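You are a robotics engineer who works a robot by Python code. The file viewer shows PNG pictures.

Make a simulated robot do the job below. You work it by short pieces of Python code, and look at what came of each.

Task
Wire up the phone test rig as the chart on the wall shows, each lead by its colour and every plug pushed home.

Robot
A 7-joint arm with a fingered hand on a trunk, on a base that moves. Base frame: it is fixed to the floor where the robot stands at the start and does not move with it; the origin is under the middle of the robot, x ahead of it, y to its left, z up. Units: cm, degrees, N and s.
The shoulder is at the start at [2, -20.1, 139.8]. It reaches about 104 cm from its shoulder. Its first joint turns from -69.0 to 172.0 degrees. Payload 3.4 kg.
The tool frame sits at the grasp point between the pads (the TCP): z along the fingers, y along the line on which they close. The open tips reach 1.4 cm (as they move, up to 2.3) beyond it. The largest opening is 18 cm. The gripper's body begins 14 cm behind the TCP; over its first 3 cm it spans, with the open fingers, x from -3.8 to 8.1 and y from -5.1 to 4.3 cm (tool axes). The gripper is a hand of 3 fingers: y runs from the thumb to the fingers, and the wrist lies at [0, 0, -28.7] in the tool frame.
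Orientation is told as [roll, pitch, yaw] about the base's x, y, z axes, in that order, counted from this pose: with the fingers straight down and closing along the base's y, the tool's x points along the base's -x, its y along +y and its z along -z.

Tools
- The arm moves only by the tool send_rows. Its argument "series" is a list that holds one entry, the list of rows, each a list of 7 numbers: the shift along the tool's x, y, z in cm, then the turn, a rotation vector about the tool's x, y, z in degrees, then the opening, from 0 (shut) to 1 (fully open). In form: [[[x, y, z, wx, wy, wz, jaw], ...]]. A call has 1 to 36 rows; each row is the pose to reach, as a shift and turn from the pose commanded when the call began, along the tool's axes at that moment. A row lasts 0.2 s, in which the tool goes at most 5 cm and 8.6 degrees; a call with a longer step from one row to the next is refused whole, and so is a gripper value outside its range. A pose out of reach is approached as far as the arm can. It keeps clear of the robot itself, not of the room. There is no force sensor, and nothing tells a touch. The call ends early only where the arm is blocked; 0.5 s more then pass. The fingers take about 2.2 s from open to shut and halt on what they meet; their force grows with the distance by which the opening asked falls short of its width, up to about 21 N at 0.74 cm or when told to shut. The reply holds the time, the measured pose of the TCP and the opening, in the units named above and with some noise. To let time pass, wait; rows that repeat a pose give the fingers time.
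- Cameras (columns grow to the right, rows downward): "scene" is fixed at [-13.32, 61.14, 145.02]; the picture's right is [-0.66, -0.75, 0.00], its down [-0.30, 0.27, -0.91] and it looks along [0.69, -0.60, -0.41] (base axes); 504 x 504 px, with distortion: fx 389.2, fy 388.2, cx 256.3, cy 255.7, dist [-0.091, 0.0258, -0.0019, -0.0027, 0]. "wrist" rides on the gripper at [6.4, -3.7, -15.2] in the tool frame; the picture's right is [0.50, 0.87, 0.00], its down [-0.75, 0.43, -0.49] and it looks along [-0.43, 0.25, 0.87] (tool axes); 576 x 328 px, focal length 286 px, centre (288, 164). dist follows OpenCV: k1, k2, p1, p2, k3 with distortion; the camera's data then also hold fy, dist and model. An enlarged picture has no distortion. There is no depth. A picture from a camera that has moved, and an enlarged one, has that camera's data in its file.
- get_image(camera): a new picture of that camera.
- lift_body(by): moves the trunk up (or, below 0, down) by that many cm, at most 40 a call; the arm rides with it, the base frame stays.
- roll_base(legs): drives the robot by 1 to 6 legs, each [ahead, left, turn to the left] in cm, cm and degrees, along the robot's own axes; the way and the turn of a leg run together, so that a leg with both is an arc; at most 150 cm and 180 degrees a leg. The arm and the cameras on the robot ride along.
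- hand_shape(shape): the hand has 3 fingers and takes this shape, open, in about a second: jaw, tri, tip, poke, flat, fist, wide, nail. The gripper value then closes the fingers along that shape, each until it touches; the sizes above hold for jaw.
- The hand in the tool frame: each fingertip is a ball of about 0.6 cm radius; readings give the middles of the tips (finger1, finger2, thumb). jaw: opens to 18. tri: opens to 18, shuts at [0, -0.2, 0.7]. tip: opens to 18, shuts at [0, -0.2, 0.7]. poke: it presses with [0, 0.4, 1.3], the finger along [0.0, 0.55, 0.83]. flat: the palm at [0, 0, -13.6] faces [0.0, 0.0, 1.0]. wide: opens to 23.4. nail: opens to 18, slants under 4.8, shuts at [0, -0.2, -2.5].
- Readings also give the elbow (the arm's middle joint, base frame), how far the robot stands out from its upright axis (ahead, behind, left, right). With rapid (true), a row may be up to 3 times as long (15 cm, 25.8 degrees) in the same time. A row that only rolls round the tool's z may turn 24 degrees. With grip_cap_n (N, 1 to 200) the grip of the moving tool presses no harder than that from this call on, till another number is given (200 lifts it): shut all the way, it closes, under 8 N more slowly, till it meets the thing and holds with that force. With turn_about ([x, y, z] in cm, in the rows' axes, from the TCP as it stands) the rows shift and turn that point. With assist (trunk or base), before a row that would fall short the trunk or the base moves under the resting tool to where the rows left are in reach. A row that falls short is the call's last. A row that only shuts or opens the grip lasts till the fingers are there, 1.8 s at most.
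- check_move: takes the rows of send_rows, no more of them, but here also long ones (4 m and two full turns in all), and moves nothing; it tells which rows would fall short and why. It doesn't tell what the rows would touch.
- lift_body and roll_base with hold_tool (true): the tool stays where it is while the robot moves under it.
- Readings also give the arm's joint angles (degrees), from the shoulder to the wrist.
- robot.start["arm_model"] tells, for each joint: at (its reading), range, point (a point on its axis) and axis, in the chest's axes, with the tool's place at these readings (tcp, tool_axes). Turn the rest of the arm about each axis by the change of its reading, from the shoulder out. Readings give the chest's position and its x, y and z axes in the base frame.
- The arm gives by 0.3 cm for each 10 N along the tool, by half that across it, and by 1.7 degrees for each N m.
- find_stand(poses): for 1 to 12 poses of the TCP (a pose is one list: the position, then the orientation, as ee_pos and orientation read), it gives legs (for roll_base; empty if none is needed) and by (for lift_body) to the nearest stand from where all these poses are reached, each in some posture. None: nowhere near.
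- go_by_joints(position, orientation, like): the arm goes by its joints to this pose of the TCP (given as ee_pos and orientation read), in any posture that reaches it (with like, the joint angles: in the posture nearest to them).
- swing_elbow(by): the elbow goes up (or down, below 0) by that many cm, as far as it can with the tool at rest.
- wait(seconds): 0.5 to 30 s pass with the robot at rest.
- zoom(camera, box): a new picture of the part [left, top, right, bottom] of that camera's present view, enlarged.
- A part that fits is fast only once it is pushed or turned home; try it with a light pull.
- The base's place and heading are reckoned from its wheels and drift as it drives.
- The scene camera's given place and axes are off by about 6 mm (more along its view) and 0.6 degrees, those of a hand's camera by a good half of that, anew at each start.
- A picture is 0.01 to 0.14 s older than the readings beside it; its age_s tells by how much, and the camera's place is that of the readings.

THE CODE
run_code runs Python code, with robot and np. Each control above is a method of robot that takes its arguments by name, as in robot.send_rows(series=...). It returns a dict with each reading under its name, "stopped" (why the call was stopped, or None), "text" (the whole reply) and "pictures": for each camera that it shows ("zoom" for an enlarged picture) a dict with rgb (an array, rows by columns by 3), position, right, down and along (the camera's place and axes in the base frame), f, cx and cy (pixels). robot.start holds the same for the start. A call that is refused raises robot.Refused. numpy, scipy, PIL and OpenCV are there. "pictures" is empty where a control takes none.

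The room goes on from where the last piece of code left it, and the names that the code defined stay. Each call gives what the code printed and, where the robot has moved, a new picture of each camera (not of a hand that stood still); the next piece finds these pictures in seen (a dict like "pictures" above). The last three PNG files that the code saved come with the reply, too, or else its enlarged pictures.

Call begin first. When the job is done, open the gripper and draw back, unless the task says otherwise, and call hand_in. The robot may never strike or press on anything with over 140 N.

Request:
begin()

```text
The code runs in /workdir/runs/start0.
clock: 0.0
ee_pos: [30.27, -41.61, 118.07]
orientation: [0.0, 0.0, -0.1]
gripper_width: 17.98
shape: jaw
fingertips: [[8.27, 4.82, 0.62], [-8.3, 4.78, 0.72], [0.0, -9.52, 0.72]]
joint angles: [17.7, 121.7, -27.8, 122.9, -67.5, 68.7, 106.1]
elbow: [-1.21, -53.75, 159.15]
trunk travel left (down, up): [-50.4, 3.9]
robot x, y, heading: [-0.26, -0.03, -0.0]
stands out: [39.6, 25.7, 23.7, 62.4]
chest position: [0.22, -0.79, 140.03]
chest axes: [[1.0, 0.0, -0.002], [0.0, 1.0, 0.0058], [0.002, -0.0058, 1.0]]
at 0 s; pictures: scene, wrist
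```

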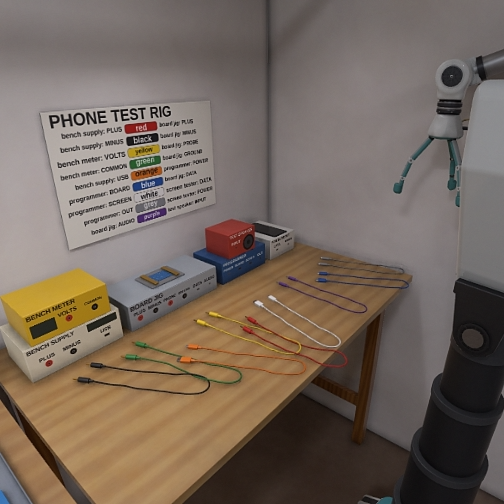

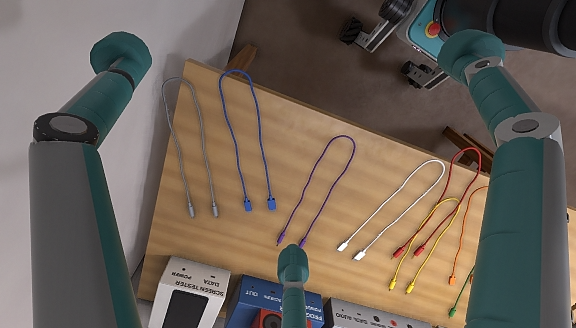

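```python
from PIL import Image
print(robot.start.keys())
print(robot.start['arm_model'])
for k,v in robot.start['pictures'].items():
    print(k,{a:b for a,b in v.items() if a!='rgb'})
def Z(cam,box,name):
    r=robot.zoom(camera=cam,box=box)
    p=r['pictures']['zoom']
    Image.fromarray(p['rgb']).save(name)
    return p
z1=Z('scene',[35,85,225,255],'a.png')
z2=Z('scene',[0,260,130,390],'b.png')
z3=Z('scene',[100,230,230,350],'c.png')
print({a:b for a,b in z1.items() if a!='rgb'}, z1['rgb'].shape)
```

```text
dict_keys(['stopped', 'text', 'clock', 'ee_pos', 'orientation', 'gripper_width', 'shape', 'fingertips', 'joint angles', 'elbow', 'trunk travel left (down, up)', 'robot x, y, heading', 'stands out', 'chest position', 'chest axes', 'pictures', 'arm_model'])
{'at': [17.67, 121.74, -27.76, 122.94, -67.49, 68.67, 106.12], 'range': [[-66.0, 170.0], [-23.0, 147.0], [-147.0, 147.0], [2.0, 144.0], [-164.0, 164.0], [-115.0, 115.0], [-172.0, 172.0]], 'point': [[1.87, -11.8, -0.07], [1.87, -19.29, -0.03], [0.02, -29.07, 5.81], [-1.2, -52.69, 19.1], [10.23, -52.51, 16.13], [30.02, -39.98, 7.26], [30.03, -40.04, 1.76]], 'axis': [[0.0, -1.0, 0.0058], [-0.9525, -0.0017, -0.3045], [-0.1602, -0.8476, 0.506], [0.2144, 0.4705, 0.856], [0.8957, 0.2547, -0.3644], [-0.2777, 0.9606, -0.0111], [0.0024, -0.0109, -0.9999]], 'slides': [False, False, False, False, False, False, False], 'tcp': [30.09, -40.29, -21.46], 'tool_axes': [[-1.0, -0.0001, -0.0024], [-0.0001, 0.9999, -0.0109], [0.0024, -0.0109, -0.9999]]}
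scene {'position': array([-13.32,  61.14, 145.02]), 'right': array([-0.6601, -0.7512,  0.    ]), 'down': array([-0.3042,  0.2674, -0.9143]), 'along': array([ 0.6868, -0.6035, -0.405 ]), 'f': 389.2, 'cx': 256.3, 'cy': 255.7, 'fy': 388.2, 'dist': array([-0.091 ,  0.0258, -0.0019, -0.0027,  0.    ]), 'model': 'radial', 'age_s': 0.086}
wrist {'position': array([ 24.01, -45.37, 133.17]), 'right': array([-5.003e-01,  8.659e-01,  5.000e-04]), 'down': array([0.754 , 0.4353, 0.492 ]), 'along': array([ 0.4257,  0.2465, -0.8706]), 'f': 286.2, 'cx': 288.0, 'cy': 164.0, 'age_s': 0.046}
{'position': array([-13.32,  61.14, 145.02]), 'right': array([-0.6601, -0.7512,  0.    ]), 'down': array([-0.3042,  0.2674, -0.9143]), 'along': array([ 0.6868, -0.6035, -0.405 ]), 'f': 990.3, 'cx': 583.6, 'cy': 478.1, 'age_s': 0.086} (504, 504, 3)
at 0 s; pictures: a.png, b.png, c.png
```

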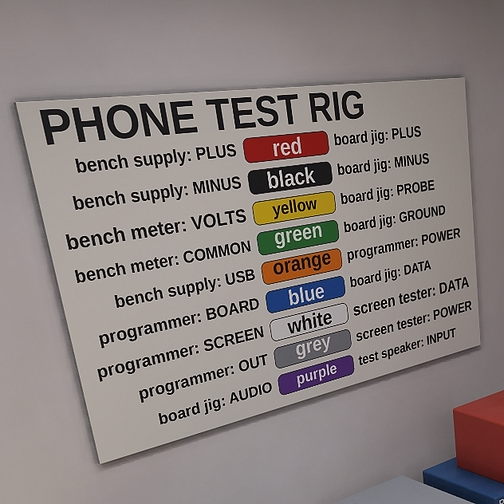

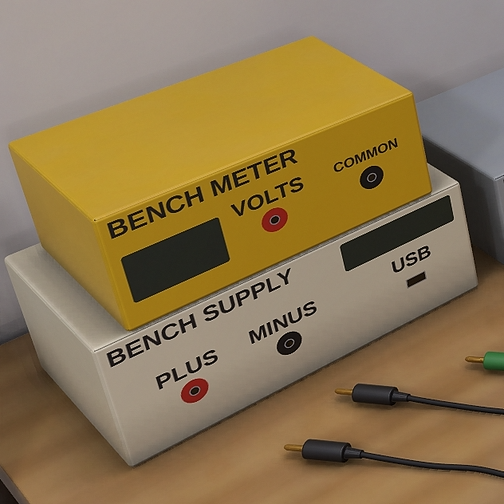

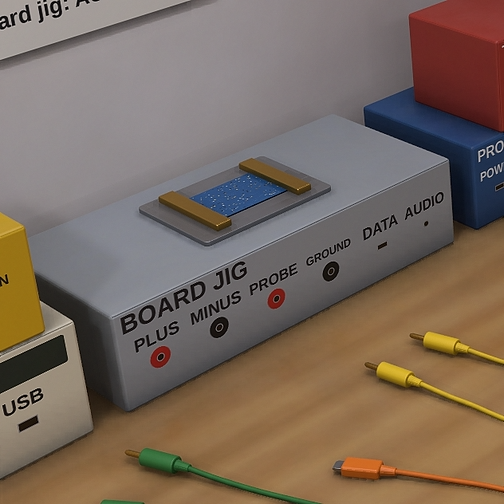

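```python
z4=Z('scene',[205,205,305,305],'a.png')
z5=Z('scene',[170,280,290,400],'b.png')
z6=Z('wrist',[150,170,400,328],'c.png')
print(z6['rgb'].shape)
```

```text
(328, 576, 3)
at 0 s; pictures: a.png, b.png, c.png
```

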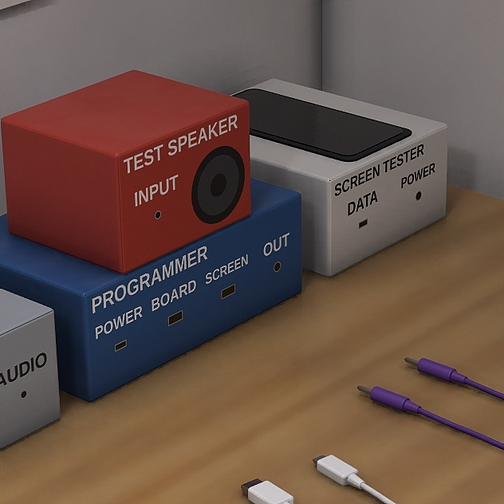

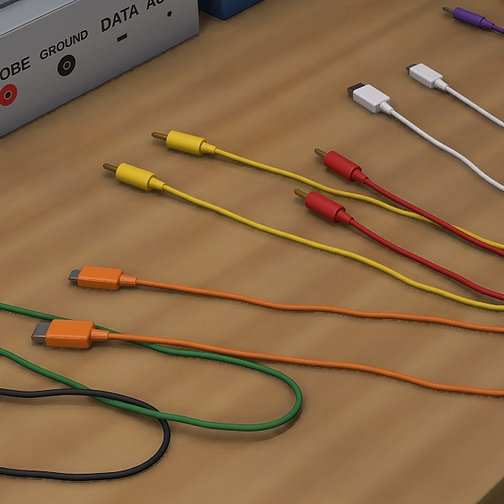

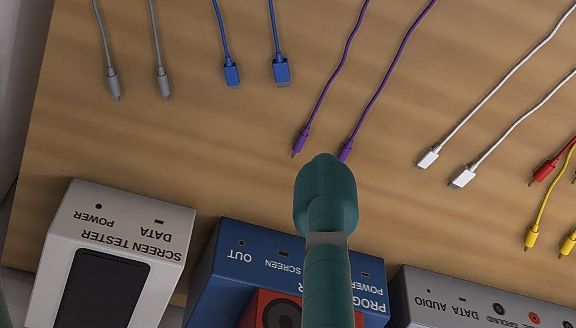

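```python
import cv2, time
from scipy.spatial.transform import Rotation as Rot
np.set_printoptions(precision=2,suppress=True,linewidth=150)
def ray(p,u,v):
    f=p['f'];fy=p.get('fy',f)
    if 'dist' in p and p['dist'] is not None:
        K=np.array([[f,0,p['cx']],[0,fy,p['cy']],[0,0,1]])
        x,y=cv2.undistortPoints(np.array([[[u,v]]],float),K,np.array(p['dist']))[0,0]
    else:
        x=(u-p['cx'])/f;y=(v-p['cy'])/fy
    d=x*np.array(p['right'])+y*np.array(p['down'])+np.array(p['along'])
    return np.array(p['position'],float),d/np.linalg.norm(d)
def proj(p,X):
    X=np.array(X,float)-p['position']
    x=X@p['right'];y=X@p['down'];z=X@p['along']
    x=x/z;y=y/z
    if 'dist' in p:
        k1,k2,p1,p2,k3=p['dist'];r2=x*x+y*y
        s=1+k1*r2+k2*r2*r2
        x,y=x*s+2*p1*x*y+p2*(r2+2*x*x),y*s+p1*(r2+2*y*y)+2*p2*x*y
    return np.stack([p['f']*x+p['cx'],p.get('fy',p['f'])*y+p['cy']],-1)
def tri(*obs):
    A=np.zeros((3,3));b=np.zeros(3);R=[]
    for p,u,v in obs:
        o,d=ray(p,u,v);M=np.eye(3)-np.outer(d,d);A+=M;b+=M@o;R.append((o,M))
    X=np.linalg.solve(A,b)
    return X,[round(float(np.linalg.norm(M@(X-o))),2) for o,M in R]
def onz(p,u,v,z):
    o,d=ray(p,u,v);return o+d*(z-o[2])/d[2]
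S0=robot.start['pictures']['scene'];W0=robot.start['pictures']['wrist']
print('corner',tri((S0,412,277),(W0,187,59)))
print('scr POWER',tri((z4,418,196),(z6,98,207)))
print('scr DATA',tri((z4,363,224),(z6,159,222)))
print('OUT',tri((z4,277,267),(z6,241,271)))
print('SCREEN',tri((z4,228,291),(z6,284,254)))
print('POWER',tri((z4,121,345),(z6,365,274)))
print('AUDIO',tri((z3,426,223),(z6,429,291)))
print('DATA',tri((z3,382,246),(z6,462,299)))
print('GROUND',tri((z3,331,271),(z6,498,308)))
print('PROBE',tri((z3,276,298),(z6,535,318)))
print('purple',tri((z4,432,370),(z6,301,141)))
print('whiteA',tri((z5,370,98),(z6,464,178)))
print('whiteC',tri((z5,425,76),(z6,428,158)))
```

```text
corner (array([ 38.77, -55.25,  85.64]), [0.04, 0.04])
scr POWER (array([ 82.23, -39.37,  88.43]), [0.38, 0.38])
scr DATA (array([ 81.27, -32.58,  88.32]), [0.37, 0.37])
OUT (array([ 80.26, -22.23,  89.64]), [1.07, 1.07])
SCREEN (array([ 79.27, -17.69,  88.14]), [0.34, 0.34])
POWER (array([77.87, -7.31, 87.95]), [0.33, 0.33])
AUDIO (array([76.65,  1.29, 87.92]), [0.26, 0.26])
DATA (array([76.08,  5.97, 87.75]), [0.24, 0.24])
GROUND (array([75.36, 11.13, 87.7 ]), [0.25, 0.25])
PROBE (array([74.51, 16.43, 87.8 ]), [0.22, 0.22])
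purple (array([ 65.11, -23.45,  85.5 ]), [0.43, 0.43])
whiteA (array([60.58, -4.79, 85.41]), [0.2, 0.2])
whiteC (array([60.25, -9.99, 85.3 ]), [0.28, 0.28])
at 0 s; pictures: none, as the robot has not moved
```

```python
import datetime
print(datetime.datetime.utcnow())
def show(r,keys=('clock','ee_pos','orientation','gripper_width','fingertips','stopped')):
    print({k:r.get(k) for k in keys})
for sh in ['jaw','tip','nail']:
    r=robot.hand_shape(shape=sh)
    print(sh)
    for j in [0.4,0.25,0.15,0.1,0.06,0.0]:
        r=robot.send_rows(series=[[[0,0,0,0,0,0,j]]*2])
        print(j,r['gripper_width'],r['fingertips'],r['clock'],list(r['pictures'].keys()))
        if j==0.06:
            a=robot.get_image(camera='wrist')['pictures']['wrist']['rgb']
            b=robot.zoom(camera='scene',box=[385,90,485,210])['pictures']['zoom']['rgb']
            b=cv2.resize(b,(328*b.shape[1]//b.shape[0],328))
            Image.fromarray(np.hstack([a,b])).save(sh+'.png')
print(r['text'])
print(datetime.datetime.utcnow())
```

```text
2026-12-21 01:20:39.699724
jaw
0.4 7.18 [[3.67, 2.09, 0.71], [-3.8, 2.11, 0.75], [0.01, -4.14, 0.82]] 3.9 []
0.25 4.44 [[2.55, 1.42, 0.74], [-2.48, 1.35, 0.67], [-0.11, -2.87, 0.66]] 5.0 []
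0.15 2.57 [[1.61, 1.06, 0.75], [-1.65, 1.02, 0.73], [-0.01, -2.01, 0.67]] 6.4 []
0.1 1.78 [[1.31, 0.66, 0.7], [-1.36, 0.72, 0.65], [-0.04, -1.51, 0.67]] 7.7 []
0.06 1.17 [[0.98, 0.61, 0.78], [-1.03, 0.59, 0.7], [0.02, -1.17, 0.72]] 8.4 []
0.0 0.0 [[0.32, 0.31, 0.68], [-0.39, 0.35, 0.7], [0.06, -0.29, 0.64]] 9.7 []
tip
0.4 7.29 [[3.68, 2.13, 0.75], [-3.74, 2.08, 0.67], [-0.03, -4.29, 0.67]] 12.8 []
0.25 4.4 [[2.52, 1.41, 0.68], [-2.49, 1.44, 0.79], [-0.05, -2.89, 0.75]] 14.2 []
0.15 2.68 [[1.64, 0.84, 0.57], [-1.47, 0.9, 0.73], [-0.05, -1.91, 0.73]] 15.3 []
0.1 1.87 [[1.33, 0.67, 0.65], [-1.29, 0.71, 0.69], [0.08, -1.55, 0.67]] 16.4 []
0.06 0.89 [[0.99, 0.53, 0.86], [-1.02, 0.5, 0.82], [0.05, -1.1, 0.7]] 17.4 []
0.0 0.01 [[0.39, 0.3, 0.74], [-0.39, 0.28, 0.74], [0.0, -0.31, 0.63]] 18.6 []
nail
0.4 7.21 [[3.62, 2.09, 0.67], [-3.65, 2.01, 0.75], [-0.06, -4.23, 0.78]] 21.8 []
0.25 4.46 [[2.46, 1.51, -2.51], [-2.51, 1.49, -2.5], [0.01, -2.98, -2.41]] 23.6 []
0.15 2.59 [[1.7, 1.0, -2.47], [-1.72, 1.03, -2.53], [-0.02, -1.98, -2.58]] 24.9 []
0.1 1.78 [[1.31, 0.67, -2.56], [-1.28, 0.63, -2.53], [0.04, -1.54, -2.56]] 26.1 []
0.06 0.96 [[0.96, 0.56, -2.47], [-1.02, 0.64, -2.54], [0.04, -1.12, -2.56]] 26.9 []
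0.0 0.0 [[0.37, 0.25, -2.52], [-0.33, 0.26, -2.49], [-0.05, -0.37, -2.6]] 27.9 []
clock: 27.9
ee_pos: [30.4, -41.59, 117.98]
orientation: [0.1, 0.1, -0.1]
gripper_width: 0.0
shape: nail
fingertips: [[0.37, 0.25, -2.52], [-0.33, 0.26, -2.49], [-0.05, -0.37, -2.6]]
joint angles: [17.6, 121.7, -27.7, 123.2, -67.5, 68.6, 106.4]
elbow: [-0.89, -53.65, 158.26]
joints allow a turn about the tool's z of: [90.0, -280.0]
trunk travel left (down, up): [-50.4, 3.9]
robot x, y, heading: [-0.26, -0.03, -0.0]
stands out: [37.6, 25.7, 23.7, 62.5]
chest position: [0.23, -0.79, 140.03]
chest axes: [[1.0, 0.0, -0.002], [0.0, 1.0, 0.0058], [0.002, -0.0058, 1.0]]
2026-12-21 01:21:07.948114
at 28 s; pictures: scene, wrist, jaw.png, tip.png, nail.png
```

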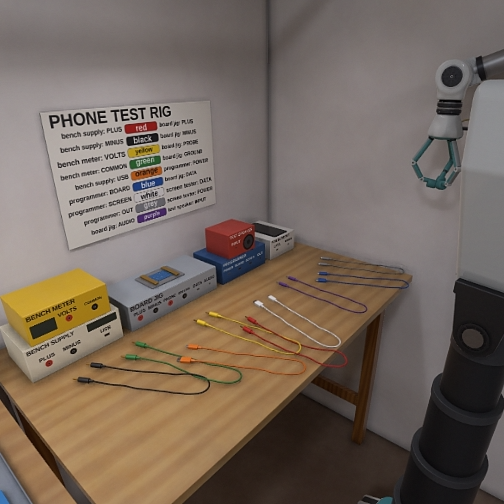

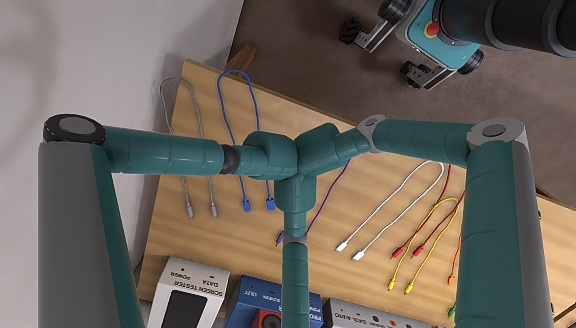

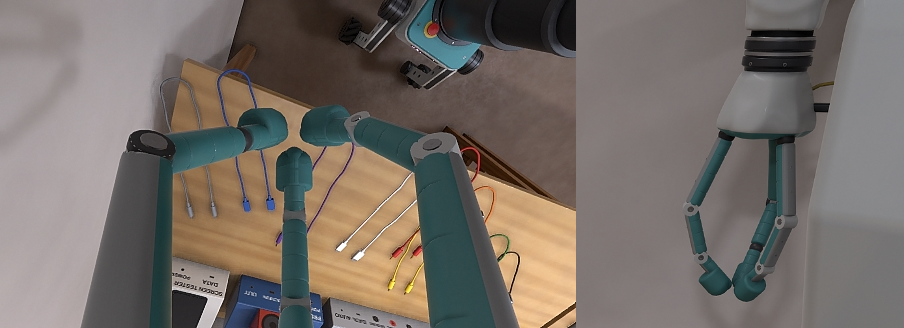

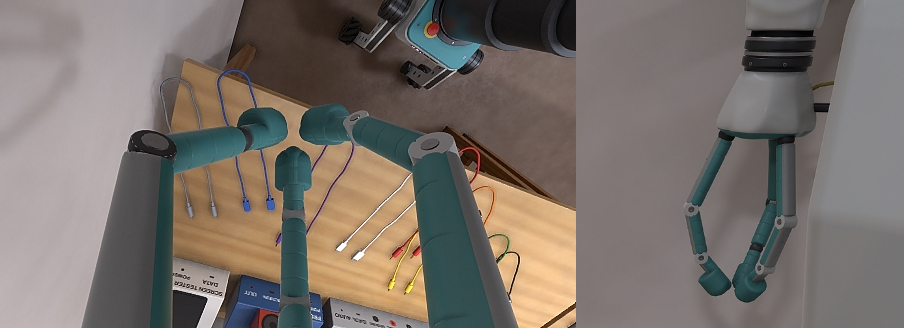

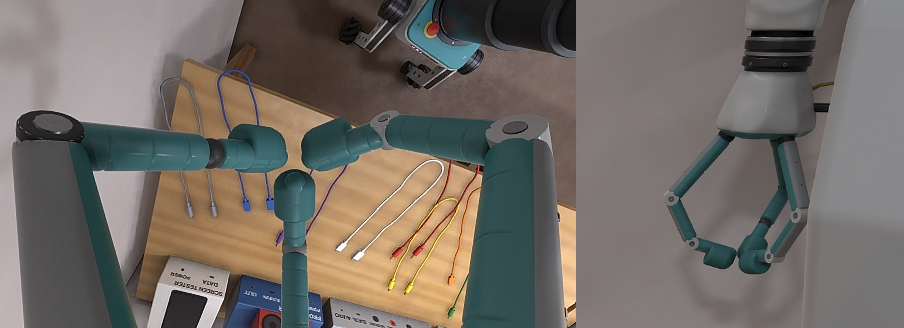

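```python
def zoomp(cam,box): return robot.zoom(camera=cam,box=[float(b) for b in box])['pictures']['zoom']
def save(name,*ims,h=None):
    ims=[i['rgb'] if isinstance(i,dict) else i for i in ims]
    h=h or max(i.shape[0] for i in ims)
    ims=[cv2.resize(i,(int(round(i.shape[1]*h/i.shape[0])),h),interpolation=cv2.INTER_CUBIC) if i.shape[0]!=h else i for i in ims]
    Image.fromarray(np.hstack(ims)).save(name)
r=robot.send_rows(series=[[[0,0,0,0,0,0,0.12]]*2])
a=zoomp('scene',[405,150,465,210]);b=zoomp('wrist',[200,110,400,224])
save('a.png',a,b)
r=robot.hand_shape(shape='jaw')
r=robot.send_rows(series=[[[0,0,0,0,0,0,0.12]]*2]);show(r)
a=zoomp('scene',[405,150,465,210]);b=zoomp('wrist',[200,90,400,204])
save('b.png',a,b)
```

```text
{'clock': 33.0, 'ee_pos': [30.4, -41.59, 117.98], 'orientation': [0.1, 0.1, -0.1], 'gripper_width': 2.28, 'fingertips': [[1.45, 0.71, 0.79], [-1.4, 0.79, 0.74], [0.06, -1.7, 0.71]], 'stopped': None}
at 33 s; pictures: scene, wrist, a.png, b.png
```

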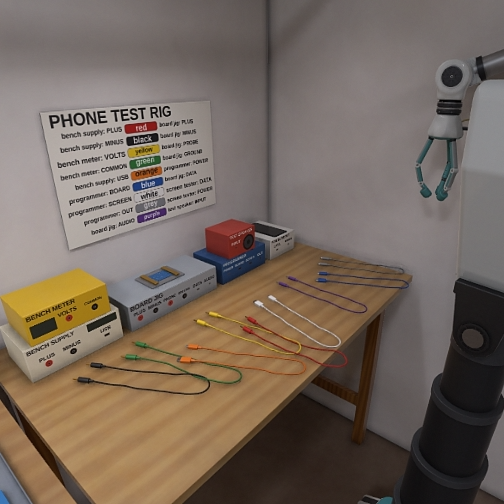

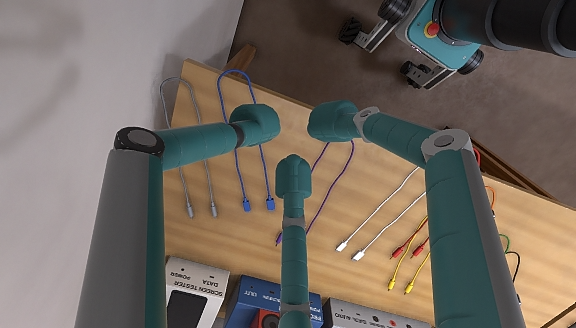

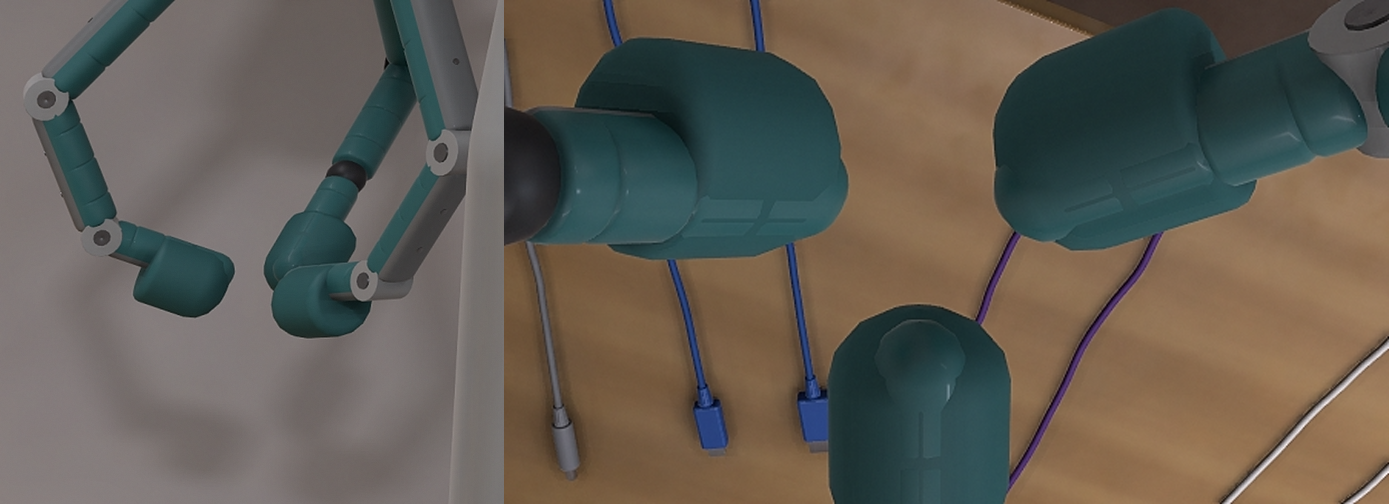

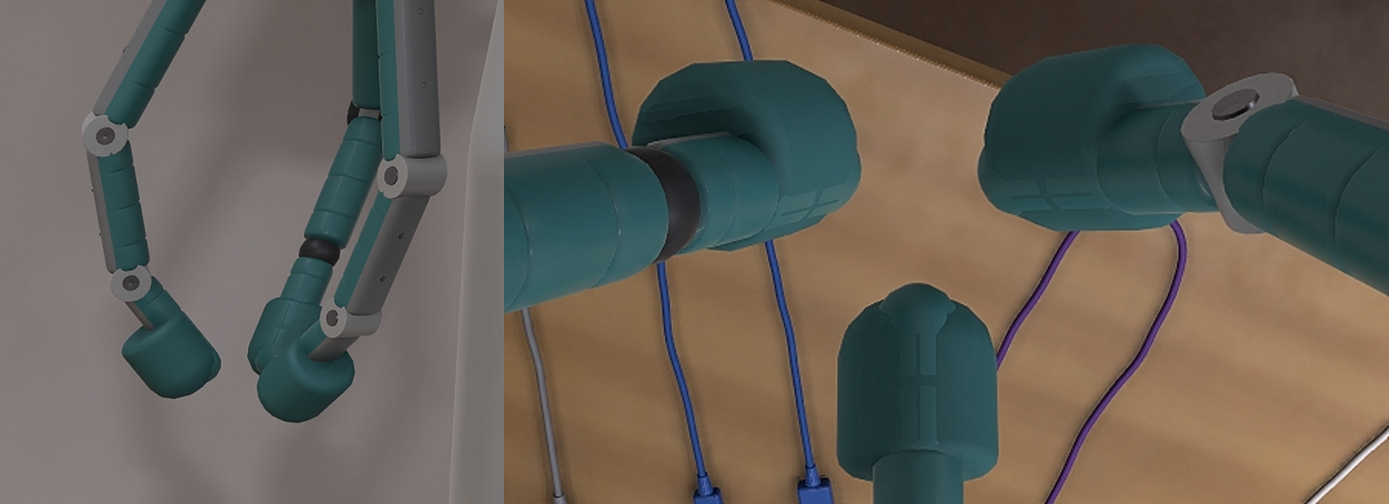

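```python
R0=np.diag([-1.,1,-1])
def o2R(o): return Rot.from_euler('xyz',o,degrees=True).as_matrix()@R0
def R2o(R): return Rot.from_matrix(R@R0).as_euler('xyz',degrees=True)
def Rt(psi,th,roll=0):
    p=np.radians(psi);t=np.radians(th)
    U=np.array([np.cos(p),np.sin(p),0]);V=np.array([-np.sin(p),np.cos(p),0]);Zz=np.array([0,0,1.])
    z=np.sin(t)*U-np.cos(t)*Zz;y=-np.cos(t)*U-np.sin(t)*Zz
    R=np.stack([np.cross(y,z),y,z],1)
    return Rot.from_rotvec(U*np.radians(roll)).as_matrix()@R
class St: pass
st=St(); st.p=np.array([30.33,-41.6,118.03]); st.R=o2R([0,0,-0.1]); st.j=0.12; st.r=r
def meas(r=None):
    r=r or st.r
    return np.array(r['ee_pos']),o2R(r['orientation'])
def sync(r=None):
    if r is not None: st.r=r
    st.p,st.R=meas()
def rows_for(wps,step=4.0,astep=7.0,p0=None,Rr=None):
    p=st.p if p0 is None else p0;R=st.R if Rr is None else Rr;out=[]
    for (q,Q,j) in wps:
        rv=Rot.from_matrix(R.T@Q).as_rotvec()
        n=int(max(1,np.ceil(np.linalg.norm(q-p)/step-1e-9),np.ceil(np.degrees(np.linalg.norm(rv))/astep)))
        for i in range(1,n+1):
            out.append((p+(q-p)*i/n,R@Rot.from_rotvec(rv*i/n).as_matrix(),j))
        p,R=q,Q
    return out
def rel(ch):
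    return [[*map(float,st.R.T@(q-st.p)),*map(float,Rot.from_matrix(st.R.T@Q).as_rotvec(degrees=True)),float(j)] for q,Q,j in ch]
def run(seq,**kw):
    for i in range(0,len(seq),36):
        ch=seq[i:i+36]
        r=robot.send_rows(series=[rel(ch)],**kw);st.r=r;st.j=ch[-1][2]
        if r['stopped']:
            print('STOPPED',r['stopped']);print(r['text']);sync(r);return r
        st.p,st.R=ch[-1][0].copy(),ch[-1][1].copy()
    return r
def go(p=None,R=None,j=None,step=4.0,astep=7.0,hold=0,**kw):
    p=st.p if p is None else np.array(p,float);R=st.R if R is None else R;j=st.j if j is None else j
    seq=rows_for([(p,R,j)],step,astep);seq+=[seq[-1]]*hold
    return run(seq,**kw)
def dev():
    p,R=meas();return p-st.p,Rot.from_matrix(R@st.R.T).as_rotvec(degrees=True)
def stat(t=''):
    d,a=dev();r=st.r
    print(t,'t',r['clock'],'pos',r['ee_pos'],'dev',d,a,'w',r['gripper_width'],'elb',r['elbow'],'q',r['joint angles'])
def check(wps):
    r=robot.check_move(series=[rel([(np.array(q,float),Q,st.j) for q,Q in wps])]);print(r['text']);return r
print(onz(W0,243,0,0),onz(W0,227,65,0))
for nm,(u,v) in dict(farR=(297,243),frontR=(412,277),frontL=(160,490),left=(0,385),left2=(95,500),blk=(86,380),blk2=(97,366),grn=(130,357),grn2=(141,344),org=(187,361),org2=(194,347),yel=(202,323),yel2=(214,314),red=(248,330),red2=(251,319),grey=(322,260),grey2=(324,264),blue=(323,273),blue2=(322,281),supL=(33,383),supR=(122,333)).items():
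    print(nm,onz(S0,u,v,85.0))
print(R2o(Rt(8,45)))
r_=check([([55,-25,105],Rt(8,45)),([78,-40,89],Rt(8,45)),([55,-40,86],Rt(8,45)),([72,15,89],Rt(8,45)),([70,30,89],Rt(8,45))])
```

```text
[ 32.36 -61.44   0.  ] [ 58.75 -56.71   0.  ]
farR [ 87.11 -49.43  85.  ]
frontR [ 39.39 -56.52  85.  ]
frontL [27.42 46.21 85.  ]
left [72.34 61.57 85.  ]
left2 [32.53 55.12 85.  ]
blk [61.72 45.89 85.  ]
blk2 [64.87 42.14 85.  ]
grn [62.99 34.67 85.  ]
grn2 [66.06 30.24 85.  ]
org [52.77 24.94 85.  ]
org2 [56.28 20.68 85.  ]
yel [63.92 13.09 85.  ]
yel2 [65.5   7.91 85.  ]
red [53.07  5.74 85.  ]
red2 [56.59  1.66 85.  ]
grey [ 69.29 -44.07  85.  ]
grey2 [ 66.52 -41.89  85.  ]
blue [ 61.99 -35.87  85.  ]
blue2 [ 58.32 -30.96  85.  ]
supL [68.33 55.55 85.  ]
supR [73.78 31.91 85.  ]
[-45.   0.  98.]
would fall short: row 5 (row 5: joint 2 at its end (1 is at the shoulder); short by 0.6 cm and 0.0 degrees; the last pose is in reach with the trunk moved by -10.0 cm; with assist the robot looks for a place from which the rows are in reach)
fingertips at the last pose, as now bent (base frame): [[69.9, 28.8, 87.9], [69.5, 31.5, 87.9], [71.5, 30.4, 89.7]]
at 33 s; pictures: scene, wrist
```

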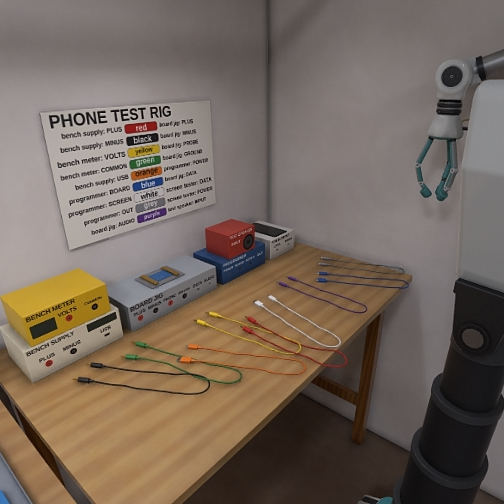

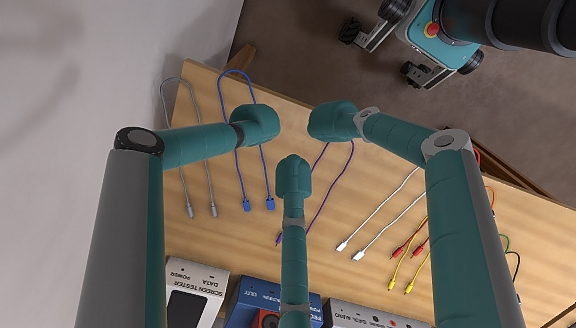

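```python
r=robot.roll_base(legs=[[-1.5,12,0]]);sync(r);print(r['text'])
r=robot.send_rows(series=[[[0,0,0,0,0,0,0.6]]]);st.j=0.6
r=go([52,-22,112],Rt(8,30));stat()
r=robot.lift_body(by=-8);sync(r);print(r['text'])
```

```text
clock: 35.2
ee_pos: [28.99, -30.82, 117.62]
orientation: [0.6, -0.1, -0.1]
gripper_width: 2.31
shape: jaw
fingertips: [[1.5, 0.78, 0.69], [-1.46, 0.85, 0.68], [0.06, -1.7, 0.71]]
joint angles: [19.7, 121.1, -31.6, 120.9, -67.4, 68.2, 102.8]
elbow: [-2.67, -42.35, 157.92]
trunk travel left (down, up): [-50.4, 3.9]
robot x, y, heading: [-1.45, 11.66, -0.3]
stands out: [36.7, 27.1, 26.7, 61.5]
chest position: [-1.23, 11.49, 139.96]
chest axes: [[1.0, 0.0007, -0.0014], [-0.0007, 1.0, -0.0003], [0.0014, 0.0003, 1.0]]
 t 41.3 pos [51.84, -21.28, 112.42] dev [-0.16  0.72  0.42] [-0.82  0.09  0.1 ] w 10.9 elb [12.36, -42.71, 154.14] q [-30.7, 117.2, 14.9, 114.9, -95.2, 38.4, 37.1]
clock: 43.0
ee_pos: [52.04, -21.68, 104.3]
orientation: [-29.8, 0.5, 98.1]
gripper_width: 10.9
shape: jaw
fingertips: [[5.18, 2.97, 0.8], [-5.17, 2.99, 0.86], [-0.05, -6.04, 0.82]]
joint angles: [-29.6, 118.0, 14.0, 115.2, -95.0, 37.8, 37.5]
elbow: [13.06, -42.65, 146.48]
trunk travel left (down, up): [-42.4, 11.9]
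robot x, y, heading: [-1.19, 11.16, 0.0]
stands out: [59.8, 27.7, 26.9, 62.4]
chest position: [-0.94, 10.93, 131.82]
chest axes: [[0.9999, 0.0006, -0.0108], [-0.0006, 1.0, 0.0009], [0.0108, -0.0009, 0.9999]]
at 43 s; pictures: scene, wrist
```

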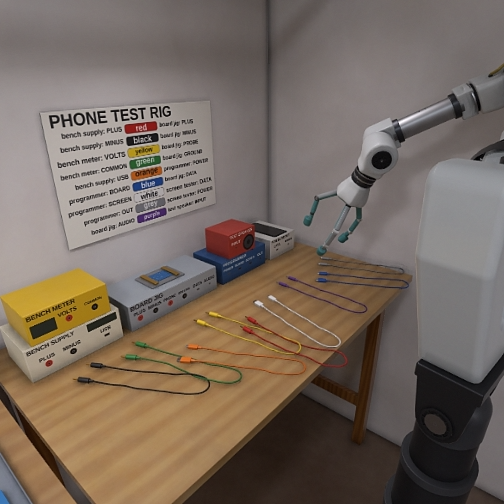

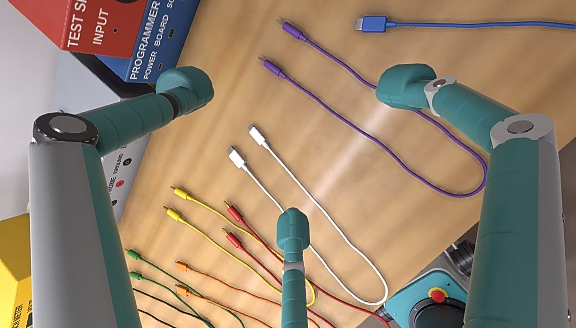

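```python
for i in range(3):
    r=robot.wait(seconds=1);print(r['clock'],r['ee_pos'],r['orientation'],r['robot x, y, heading'],r['chest position'])
sync(r)
g=robot.get_image(camera='wrist');print(g['text']);print({a:b for a,b in g['pictures']['wrist'].items() if a!='rgb'})
for d in [[1,0,0],[0,1,0],[0,0,1],[-1,-1,-1],[5,0,0],[0,5,0],[-5,-5,0]]:
    r=go(st.p+np.array(d));d_,a_=dev();print(d_,a_,r['robot x, y, heading'],r['clock'])
    g=robot.get_image(camera='wrist');p=g['pictures']['wrist'];pp,RR=meas()
    print('   cam in tool',RR.T@(p['position']-pp),np.round(RR.T@p['along'],4),g.get('ee_pos'))
```

```text
44.0 [51.99, -22.16, 104.13] [-29.8, 0.2, 98.0] [-1.57, 11.09, 0.1] [-0.87, 10.56, 132.04]
45.0 [52.02, -22.19, 104.2] [-29.8, 0.2, 98.0] [-1.57, 11.07, 0.1] [-0.89, 10.31, 132.01]
46.0 [52.03, -22.18, 104.21] [-29.8, 0.2, 98.0] [-1.57, 11.07, 0.1] [-0.89, 10.26, 132.01]
taken
{'position': array([ 48.61, -29.05, 119.19]), 'right': array([-0.67, -0.6 , -0.43]), 'down': array([-0.72,  0.66,  0.21]), 'along': array([ 0.16,  0.45, -0.88]), 'f': 286.2, 'cx': 288.0, 'cy': 164.0, 'age_s': 0.038}
[ 0.01 -0.05 -0.02] [0. 0. 0.] [-1.56, 11.08, 0.1] 46.8
   cam in tool [  6.48  -3.58 -15.18] [-0.43  0.25  0.87] None
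[0.12 0.15 0.07] [0. 0. 0.] [-1.57, 11.08, 0.1] 47.5
   cam in tool [  6.53  -3.52 -15.13] [-0.42  0.25  0.87] None
[-0.07  0.04 -0.08] [ 0.1   0.01 -0.  ] [-1.57, 11.07, 0.1] 48.2
   cam in tool [  6.32  -3.82 -15.25] [-0.42  0.25  0.87] None
[ 0.03  0.06 -0.06] [ 0.11 -0.09  0.  ] [-1.58, 11.06, 0.1] 49.0
   cam in tool [  6.43  -3.75 -15.24] [-0.43  0.25  0.87] None
[-0.05  0.05  0.05] [-0.1  -0.01  0.  ] [-1.56, 11.07, 0.1] 50.0
   cam in tool [  6.42  -3.75 -15.09] [-0.43  0.25  0.87] None
[-0.12  0.08 -0.03] [-0.11  0.09 -0.  ] [-1.57, 11.07, 0.1] 51.0
   cam in tool [  6.44  -3.7  -15.12] [-0.43  0.25  0.87] None
[ 0.05 -0.35 -0.11] [-0.01  0.1  -0.  ] [-1.57, 11.05, 0.1] 52.8
   cam in tool [  6.21  -3.69 -15.22] [-0.43  0.24  0.87] None
at 53 s; pictures: scene, wrist
```

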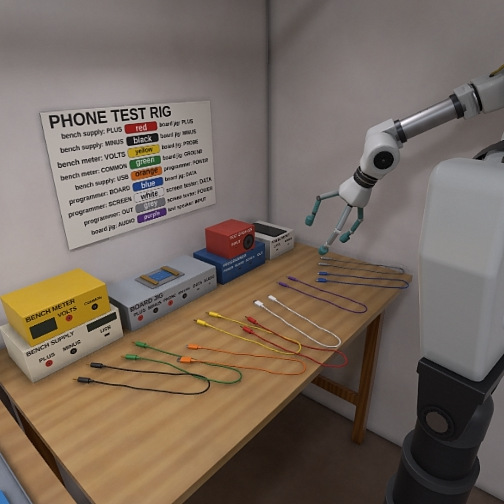

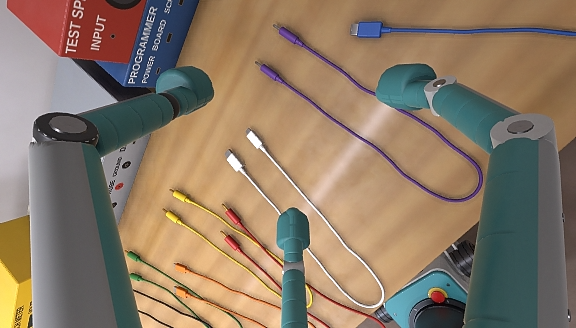

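```python
import pickle
SN=[]
def snap(settle=1.0,store=True):
    if settle: st.r=robot.wait(seconds=settle)
    p=robot.get_image(camera='wrist')['pictures']['wrist']
    p['tp'],p['tR']=meas();p['cp'],p['cR']=st.p.copy(),st.R.copy();p['j']=st.j
    if store: SN.append(p)
    return p
go(j=0.85)
views=[([56,-32,102],8,35,0),([62,-34,100],-15,50,0),([62,-22,100],-10,55,0),([60,-12,100],-25,45,0),([58,-16,101],20,45,0),([58,-2,100],-10,55,0),([56,6,102],-25,35,0),([50,-4,100],8,15,0),([50,-12,100],-40,15,0),([54,-20,99],-60,25,0),([52,-24,100],-20,10,0),([60,-24,99],0,45,-20)]
check([(v[0],Rt(*v[1:])) for v in views[:6]])
for v in views:
    r=go(v[0],Rt(*v[1:]),step=3,astep=6)
    if r['stopped']: break
    snap(1.5);stat()
ims=[s['rgb'] for s in SN]
Image.fromarray(np.vstack([np.hstack(ims[i:i+3]) for i in range(0,len(ims)-2,3)])).save('a.png')
```

```text
would fall short: row 6 (row 6: joint 1, 2 at its end (1 is at the shoulder); short by 2.8 cm and 6.0 degrees; another posture of the arm reaches the last pose; with assist the robot looks for a place from which the rows are in reach)
fingertips at the last pose, as now bent (base frame): [[55.0, -8.8, 96.1], [57.4, 5.4, 96.0], [63.3, -3.0, 106.3]]
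 t 57.5 pos [56.0, -32.04, 102.02] dev [ 0.   -0.04  0.02] [-0.21  0.07  0.1 ] w 15.52 elb [9.39, -45.71, 140.75] q [-28.5, 107.2, 8.6, 102.8, -88.6, 32.0, 14.3]
 t 60.7 pos [62.0, -34.13, 99.92] dev [ 0.   -0.13 -0.08] [-0.17 -0.26  0.  ] w 15.52 elb [15.75, -43.85, 139.11] q [-54.1, 112.4, 33.3, 108.5, -143.1, 42.5, 85.7]
 t 63.6 pos [61.91, -21.99, 100.04] dev [-0.09  0.01  0.04] [-0.13 -0.18  0.1 ] w 15.52 elb [23.44, -38.9, 141.33] q [-61.2, 126.4, 36.8, 119.0, -157.4, 54.8, 109.1]
 t 66.5 pos [59.81, -11.99, 99.88] dev [-0.19  0.01 -0.12] [-0.08 -0.18  0.  ] w 15.52 elb [32.18, -28.96, 142.9] q [-66.1, 145.4, 48.2, 112.8, -130.2, 70.4, 116.4]
 t 70.1 pos [58.0, -15.86, 101.0] dev [0.   0.14 0.  ] [-0.1   0.28 -0.1 ] w 15.52 elb [20.15, -38.79, 147.23] q [-43.3, 127.8, 18.8, 115.4, -134.7, 17.6, 73.1]
 t 74.0 pos [57.86, -4.7, 100.3] dev [-0.14 -2.7   0.3 ] [-0.15  2.03  5.99] w 15.52 elb [32.54, -27.89, 142.83] q [-67.0, 146.8, 46.7, 125.1, -149.9, 69.3, 118.5]
 t 76.7 pos [57.84, -4.74, 100.34] dev [  1.84 -10.74  -1.66] [ -4.83 -16.82  20.5 ] w 15.52 elb [32.46, -28.3, 142.82] q [-66.6, 146.9, 46.9, 124.6, -148.4, 68.9, 118.0]
 t 80.5 pos [56.38, -16.33, 98.1] dev [  6.38 -12.33  -1.9 ] [ -4.71 -17.01  20.79] w 15.52 elb [24.02, -34.35, 149.77] q [-46.1, 137.2, 16.8, 109.4, -103.9, 21.5, 38.6]
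 t 84.4 pos [59.28, -23.76, 99.25] dev [  9.28 -11.76  -0.75] [ -4.85 -16.64  20.77] w 15.52 elb [22.56, -37.45, 146.53] q [-49.6, 130.4, 26.1, 105.3, -109.4, 39.3, 82.0]
 t 87.2 pos [65.66, -29.82, 100.44] dev [11.66 -9.82  1.44] [ -4.47 -16.87  20.6 ] w 15.52 elb [25.29, -36.33, 144.6] q [-55.8, 132.9, 31.2, 96.0, -118.1, 44.9, 105.1]
 t 91.0 pos [64.86, -34.33, 101.32] dev [ 12.86 -10.33   1.32] [ -4.73 -17.04  20.71] w 15.52 elb [19.65, -41.39, 141.51] q [-55.1, 120.7, 31.0, 81.8, -76.5, 38.9, 13.4]
 t 96.2 pos [72.33, -31.49, 102.46] dev [12.33 -7.49  3.46] [ -4.6  -16.65  20.64] w 15.52 elb [24.2, -38.11, 141.77] q [-58.5, 130.3, 5.2, 91.9, -42.9, -32.2, -38.4]
at 96 s; pictures: scene, wrist, a.png
```

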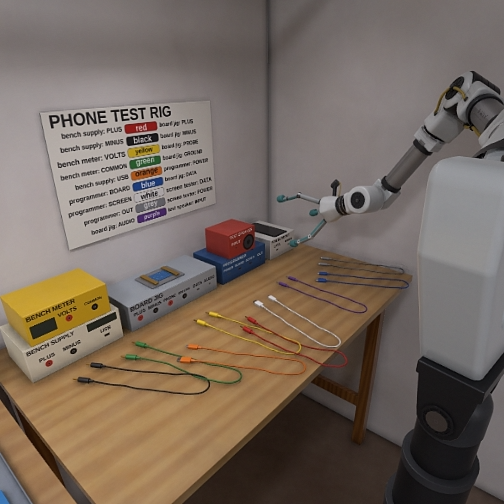

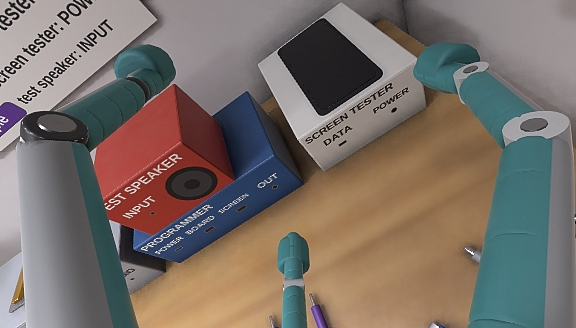

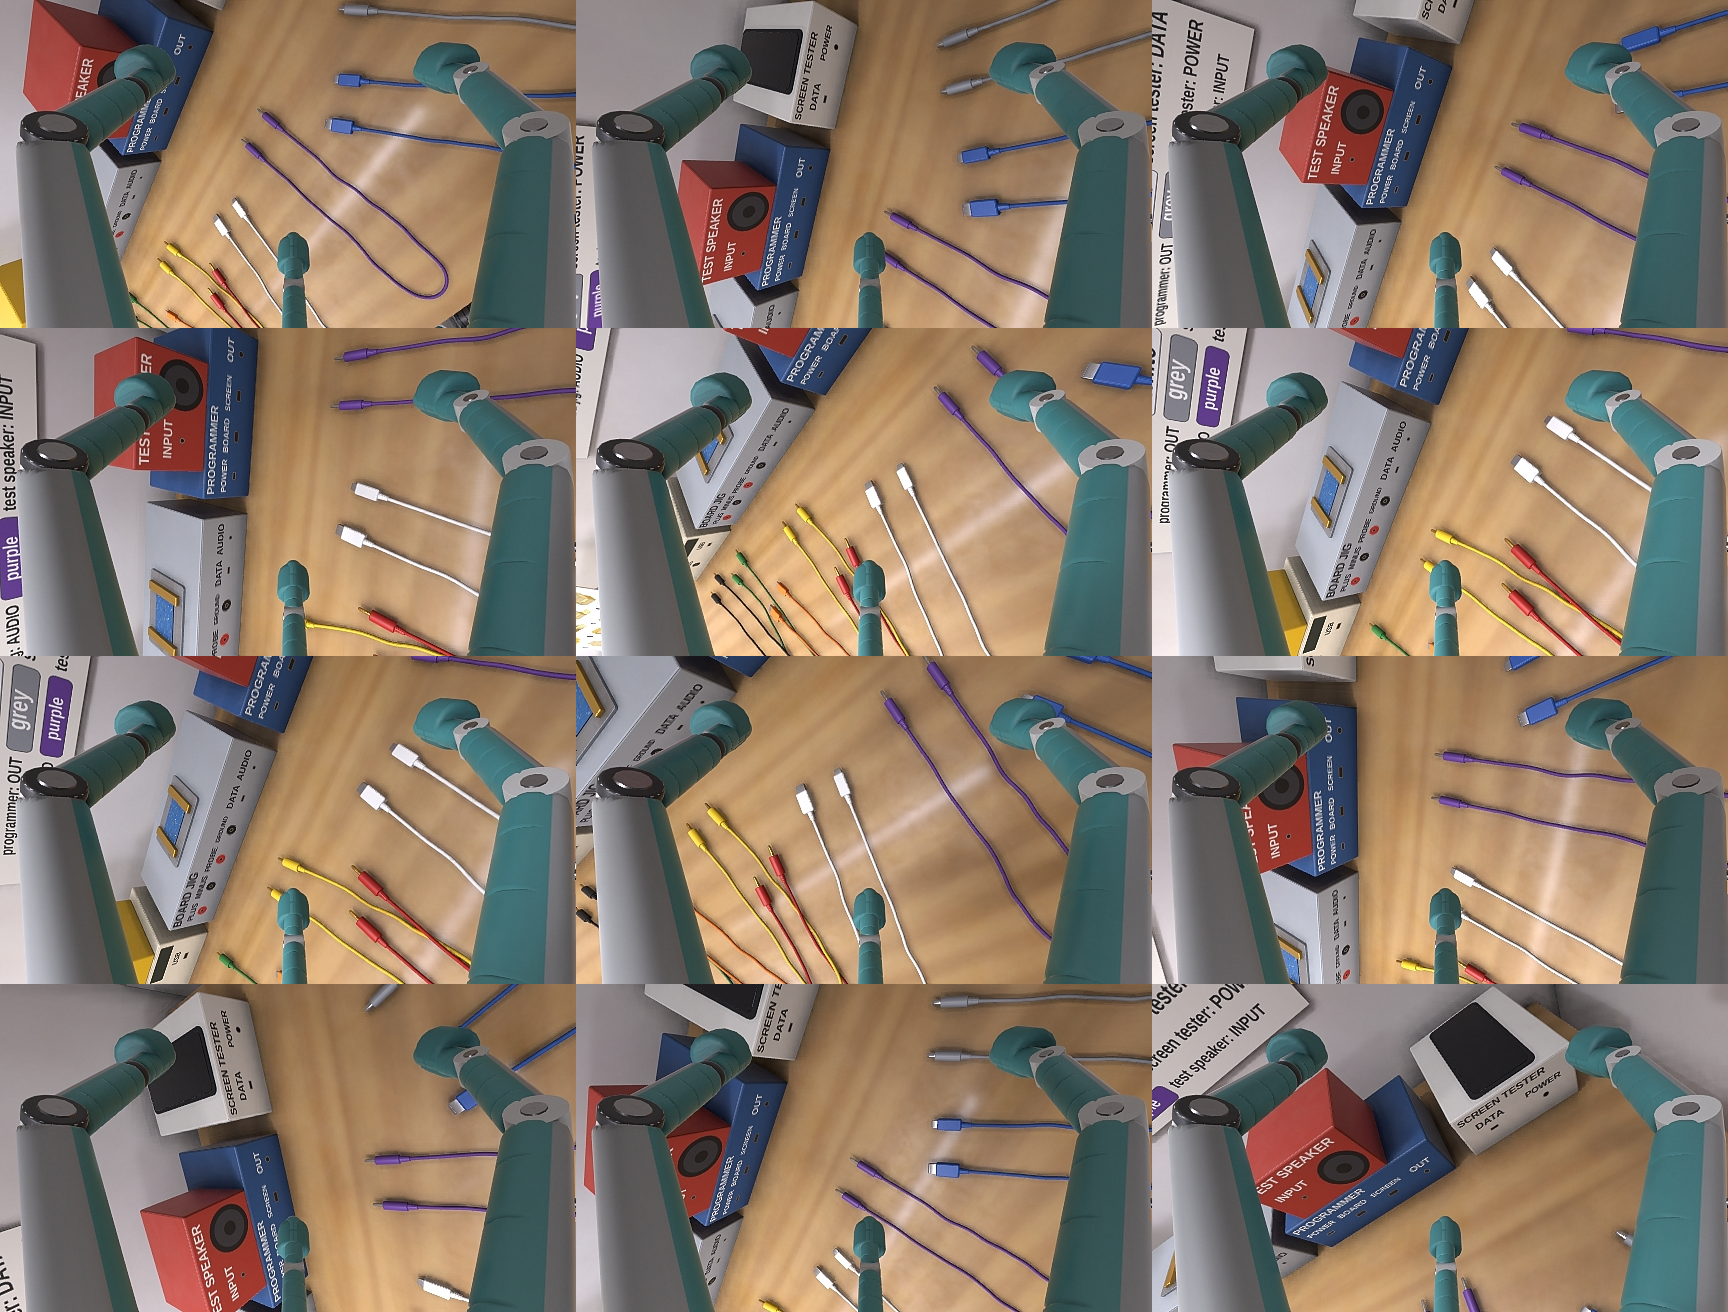

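```python
class Halt(Exception): pass
def run(seq,tol=0.8,**kw):
    for i in range(0,len(seq),36):
        ch=seq[i:i+36]
        r=robot.send_rows(series=[rel(ch)],**kw);st.r=r;st.j=ch[-1][2]
        st.p,st.R=ch[-1][0].copy(),ch[-1][1].copy()
        d,a=dev()
        odd=[l for l in r['text'].split('\n') if ('short' in l or 'block' in l or 'reach' in l or 'back' in l)]
        if r['stopped'] or odd or np.linalg.norm(d)>tol+0.7 or np.linalg.norm(a)>4:
            print('HALT',r['stopped'],odd,d,a);print(r['text'])
            sync(robot.wait(seconds=1));raise Halt()
    return r
sync(robot.wait(seconds=1));print(st.r['text'])
# feature tracks
sift=cv2.SIFT_create(contrastThreshold=0.02)
stack=np.array([s['rgb'] for s in SN]).astype(np.float32)
hsv=[cv2.cvtColor(s['rgb'],cv2.COLOR_RGB2HSV) for s in SN]
mask=np.ones((328,576),np.uint8)*255
cv2.fillPoly(mask,[np.array([[15,105],[60,95],[110,70],[112,38],[180,38],[182,90],[108,150],[145,328],[22,328]]),np.array([[408,38],[485,38],[500,70],[572,110],[572,328],[460,328],[480,150],[410,95]]),np.array([[272,228],[314,228],[314,328],[272,328]])],0)
def feats(p):
    g=cv2.cvtColor(p['rgb'],cv2.COLOR_RGB2GRAY);g=cv2.resize(g,None,fx=2,fy=2,interpolation=cv2.INTER_CUBIC)
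    k,d=sift.detectAndCompute(g,cv2.resize(mask,None,fx=2,fy=2))
    return np.array([x.pt for x in k])/2,d
F=[feats(s) for s in SN];print([len(f[0]) for f in F])
bf=cv2.BFMatcher()
M=[]
for i in range(len(SN)):
    for j in range(i+1,len(SN)):
        n=0
        for m,m2 in bf.knnMatch(F[i][1],F[j][1],k=2):
            if m.distance<0.7*m2.distance:
                a=F[i][0][m.queryIdx];b=F[j][0][m.trainIdx]
                X,e=tri((SN[i],*a),(SN[j],*b))
                if e[0]<0.25 and 83<X[2]<135 and 30<X[0]<100 and -60<X[1]<60: M.append((i,m.queryIdx,j,m.trainIdx));n+=1
        print(n,end=' ')
    print()
```

```text
clock: 97.2
ee_pos: [72.33, -31.5, 102.45]
orientation: [-62.4, 26.7, 103.8]
gripper_width: 15.52
shape: jaw
fingertips: [[7.18, 4.09, 0.75], [-7.25, 4.21, 0.73], [-0.03, -8.29, 0.85]]
joint angles: [-58.5, 130.3, 5.2, 91.9, -42.9, -32.2, -38.4]
elbow: [23.63, -38.18, 142.02]
trunk travel left (down, up): [-42.4, 11.9]
robot x, y, heading: [-1.57, 11.07, 0.1]
stands out: [78.3, 27.9, 26.9, 58.0]
chest position: [-0.86, 10.28, 132.08]
chest axes: [[0.9999, 0.0006, -0.0113], [-0.0005, 1.0, 0.0056], [0.0113, -0.0056, 0.9999]]
[1682, 2053, 2911, 2276, 2381, 2842, 2796, 2268, 1775, 1903, 1481, 2308]
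87 55 11 50 11 10 34 59 33 45 18 
97 20 19 3 2 2 70 204 102 164 
95 101 53 57 31 156 123 20 49 
89 121 142 32 66 9 11 13 
92 97 79 106 5 10 6 
219 24 23 0 2 2 
23 28 0 3 2 
47 6 7 1 
70 22 22 
60 181 
99
at 97 s; pictures: scene, wrist
```

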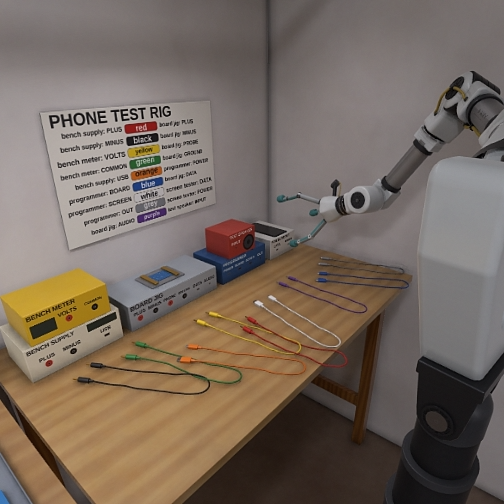

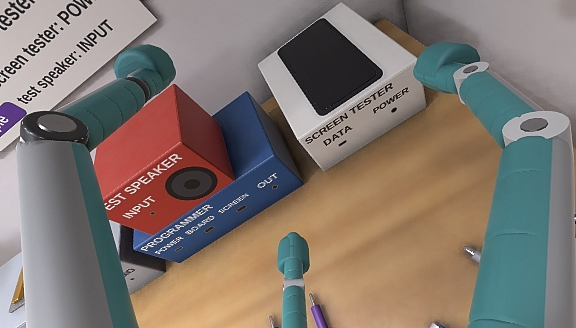

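```python
from scipy.optimize import least_squares
from scipy.sparse import lil_matrix
def camR(p): 
    R=np.stack([p['right'],p['down'],p['along']],1);u,s,vt=np.linalg.svd(R);return u@vt
for s in SN: print(s['tR'].T@(s['position']-s['tp']),Rot.from_matrix(s['tR'].T@camR(s)).as_rotvec(degrees=True))
def tracks(M):
    par={}
    def f(a):
        par.setdefault(a,a)
        while par[a]!=a: par[a]=par[par[a]];a=par[a]
        return a
    for i,a,j,b in M: par[f((i,a))]=f((j,b))
    T={}
    for k in list(par): T.setdefault(f(k),[]).append(k)
    return [t for t in T.values() if len(set(i for i,_ in t))==len(t)]
T=[t for t in tracks(M) if len(t)>=3]
obs=[];P0=[]
for t in T:
    X,e=tri(*[(SN[i],*(F[i][0][a]+.125)) for i,a in t])
    if max(e)<0.4:
        for i,a in t: obs.append((i,len(P0),*(F[i][0][a]+.125)))
        P0.append(X)
obs=np.array(obs);P0=np.array(P0);print(len(P0),len(obs))
def BA(SN,obs,P0,sp=0.05,sr=0.06,free_f=True):
    n=len(SN);C0=np.array([s['position'] for s in SN]);Rc=np.array([camR(s) for s in SN])
    ii=obs[:,0].astype(int);jj=obs[:,1].astype(int)
    def un(x):
        he=x[:6];f=286.2+x[6];d=x[7:7+6*n].reshape(n,6);P=x[7+6*n:].reshape(-1,3)
        C=C0+Rc@he[:3]+d[:,:3];R=Rot.from_rotvec(d[:,3:],degrees=True).as_matrix()@Rc@Rot.from_rotvec(he[3:],degrees=True).as_matrix()
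        return he,f,d,P,C,R
    def res(x):
        he,f,d,P,C,R=un(x)
        q=np.einsum('nij,ni->nj',R[ii],P[jj]-C[ii])
        e=(q[:,:2]/q[:,2:]*f+[288,164]-obs[:,2:])/0.3
        e=e/np.sqrt(np.sqrt(1+(e**2).sum(1,keepdims=True)/2))
        return np.r_[e.ravel(),(d/[sp,sp,sp,sr,sr,sr]).ravel(),he/[.3,.3,.3,.4,.4,.4],x[6]/(1 if free_f else .01)]
    x0=np.r_[np.zeros(7+6*n),P0.ravel()]
    S=lil_matrix((2*len(obs)+6*n+7,len(x0)),dtype=int)
    for k in range(len(obs)):
        S[2*k:2*k+2,:7]=1;S[2*k:2*k+2,7+6*ii[k]:13+6*ii[k]]=1;S[2*k:2*k+2,7+6*n+3*jj[k]:10+6*n+3*jj[k]]=1
    for k in range(6*n): S[2*len(obs)+k,7+k]=1
    for k in range(7): S[2*len(obs)+6*n+k,k]=1
    o=least_squares(res,x0,jac_sparsity=S,x_scale='jac',max_nfev=60,tr_options=dict(atol=1e-10,btol=1e-10))
    return un(o.x),np.median(np.abs(o.fun[:2*len(obs)]))*.3
t0=time.time()
(he,f_,d_,P_,C_,R_),m=BA(SN,obs,P0);print(np.round(he,3).tolist(),f_,m,time.time()-t0);print(d_)
```

```text
[  6.29  -3.7  -15.18] [-26.77 -15.47  58.52]
[  6.42  -3.63 -15.14] [-26.78 -15.42  58.69]
[  6.34  -3.61 -15.13] [-26.7  -15.41  58.64]
[  6.41  -3.69 -15.13] [-26.72 -15.31  58.65]
[  6.49  -3.63 -15.09] [-26.61 -15.46  58.48]
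[  6.44  -3.53 -14.96] [-26.73 -15.51  58.53]
[  6.46  -3.63 -14.98] [-26.71 -15.44  58.61]
[  6.36  -3.73 -15.05] [-26.8  -15.39  58.73]
[  6.36  -3.54 -15.24] [-26.5  -15.47  58.63]
[  6.39  -3.73 -15.11] [-26.67 -15.52  58.51]
[  6.21  -3.76 -15.06] [-26.58 -15.21  58.53]
[  6.28  -3.67 -15.16] [-26.57 -15.42  58.7 ]
497 1848
[-0.188, 0.027, -0.163, -0.137, -0.309, -0.04] 285.8422121668837 0.07519228569919698 6.089298963546753
[[ 0.05 -0.02 -0.01 -0.03 -0.01 -0.03]
 [-0.    0.11  0.09 -0.02  0.   -0.01]
 [ 0.02  0.01 -0.01 -0.06  0.03 -0.02]
 [ 0.02 -0.02 -0.09  0.06 -0.19  0.01]
 [-0.07 -0.02  0.01 -0.06  0.06 -0.05]
 [ 0.03  0.02  0.17 -0.01  0.03  0.03]
 [-0.02  0.04 -0.01  0.01 -0.01  0.05]
 [ 0.   -0.04  0.03 -0.01 -0.04  0.  ]
 [ 0.01 -0.03 -0.1   0.    0.06  0.04]
 [-0.03  0.   -0.07  0.    0.03 -0.04]
 [ 0.   -0.07  0.01  0.06  0.01 -0.02]
 [-0.    0.01 -0.02  0.01 -0.01  0.06]]
at 97 s; pictures: none, as the robot has not moved
```

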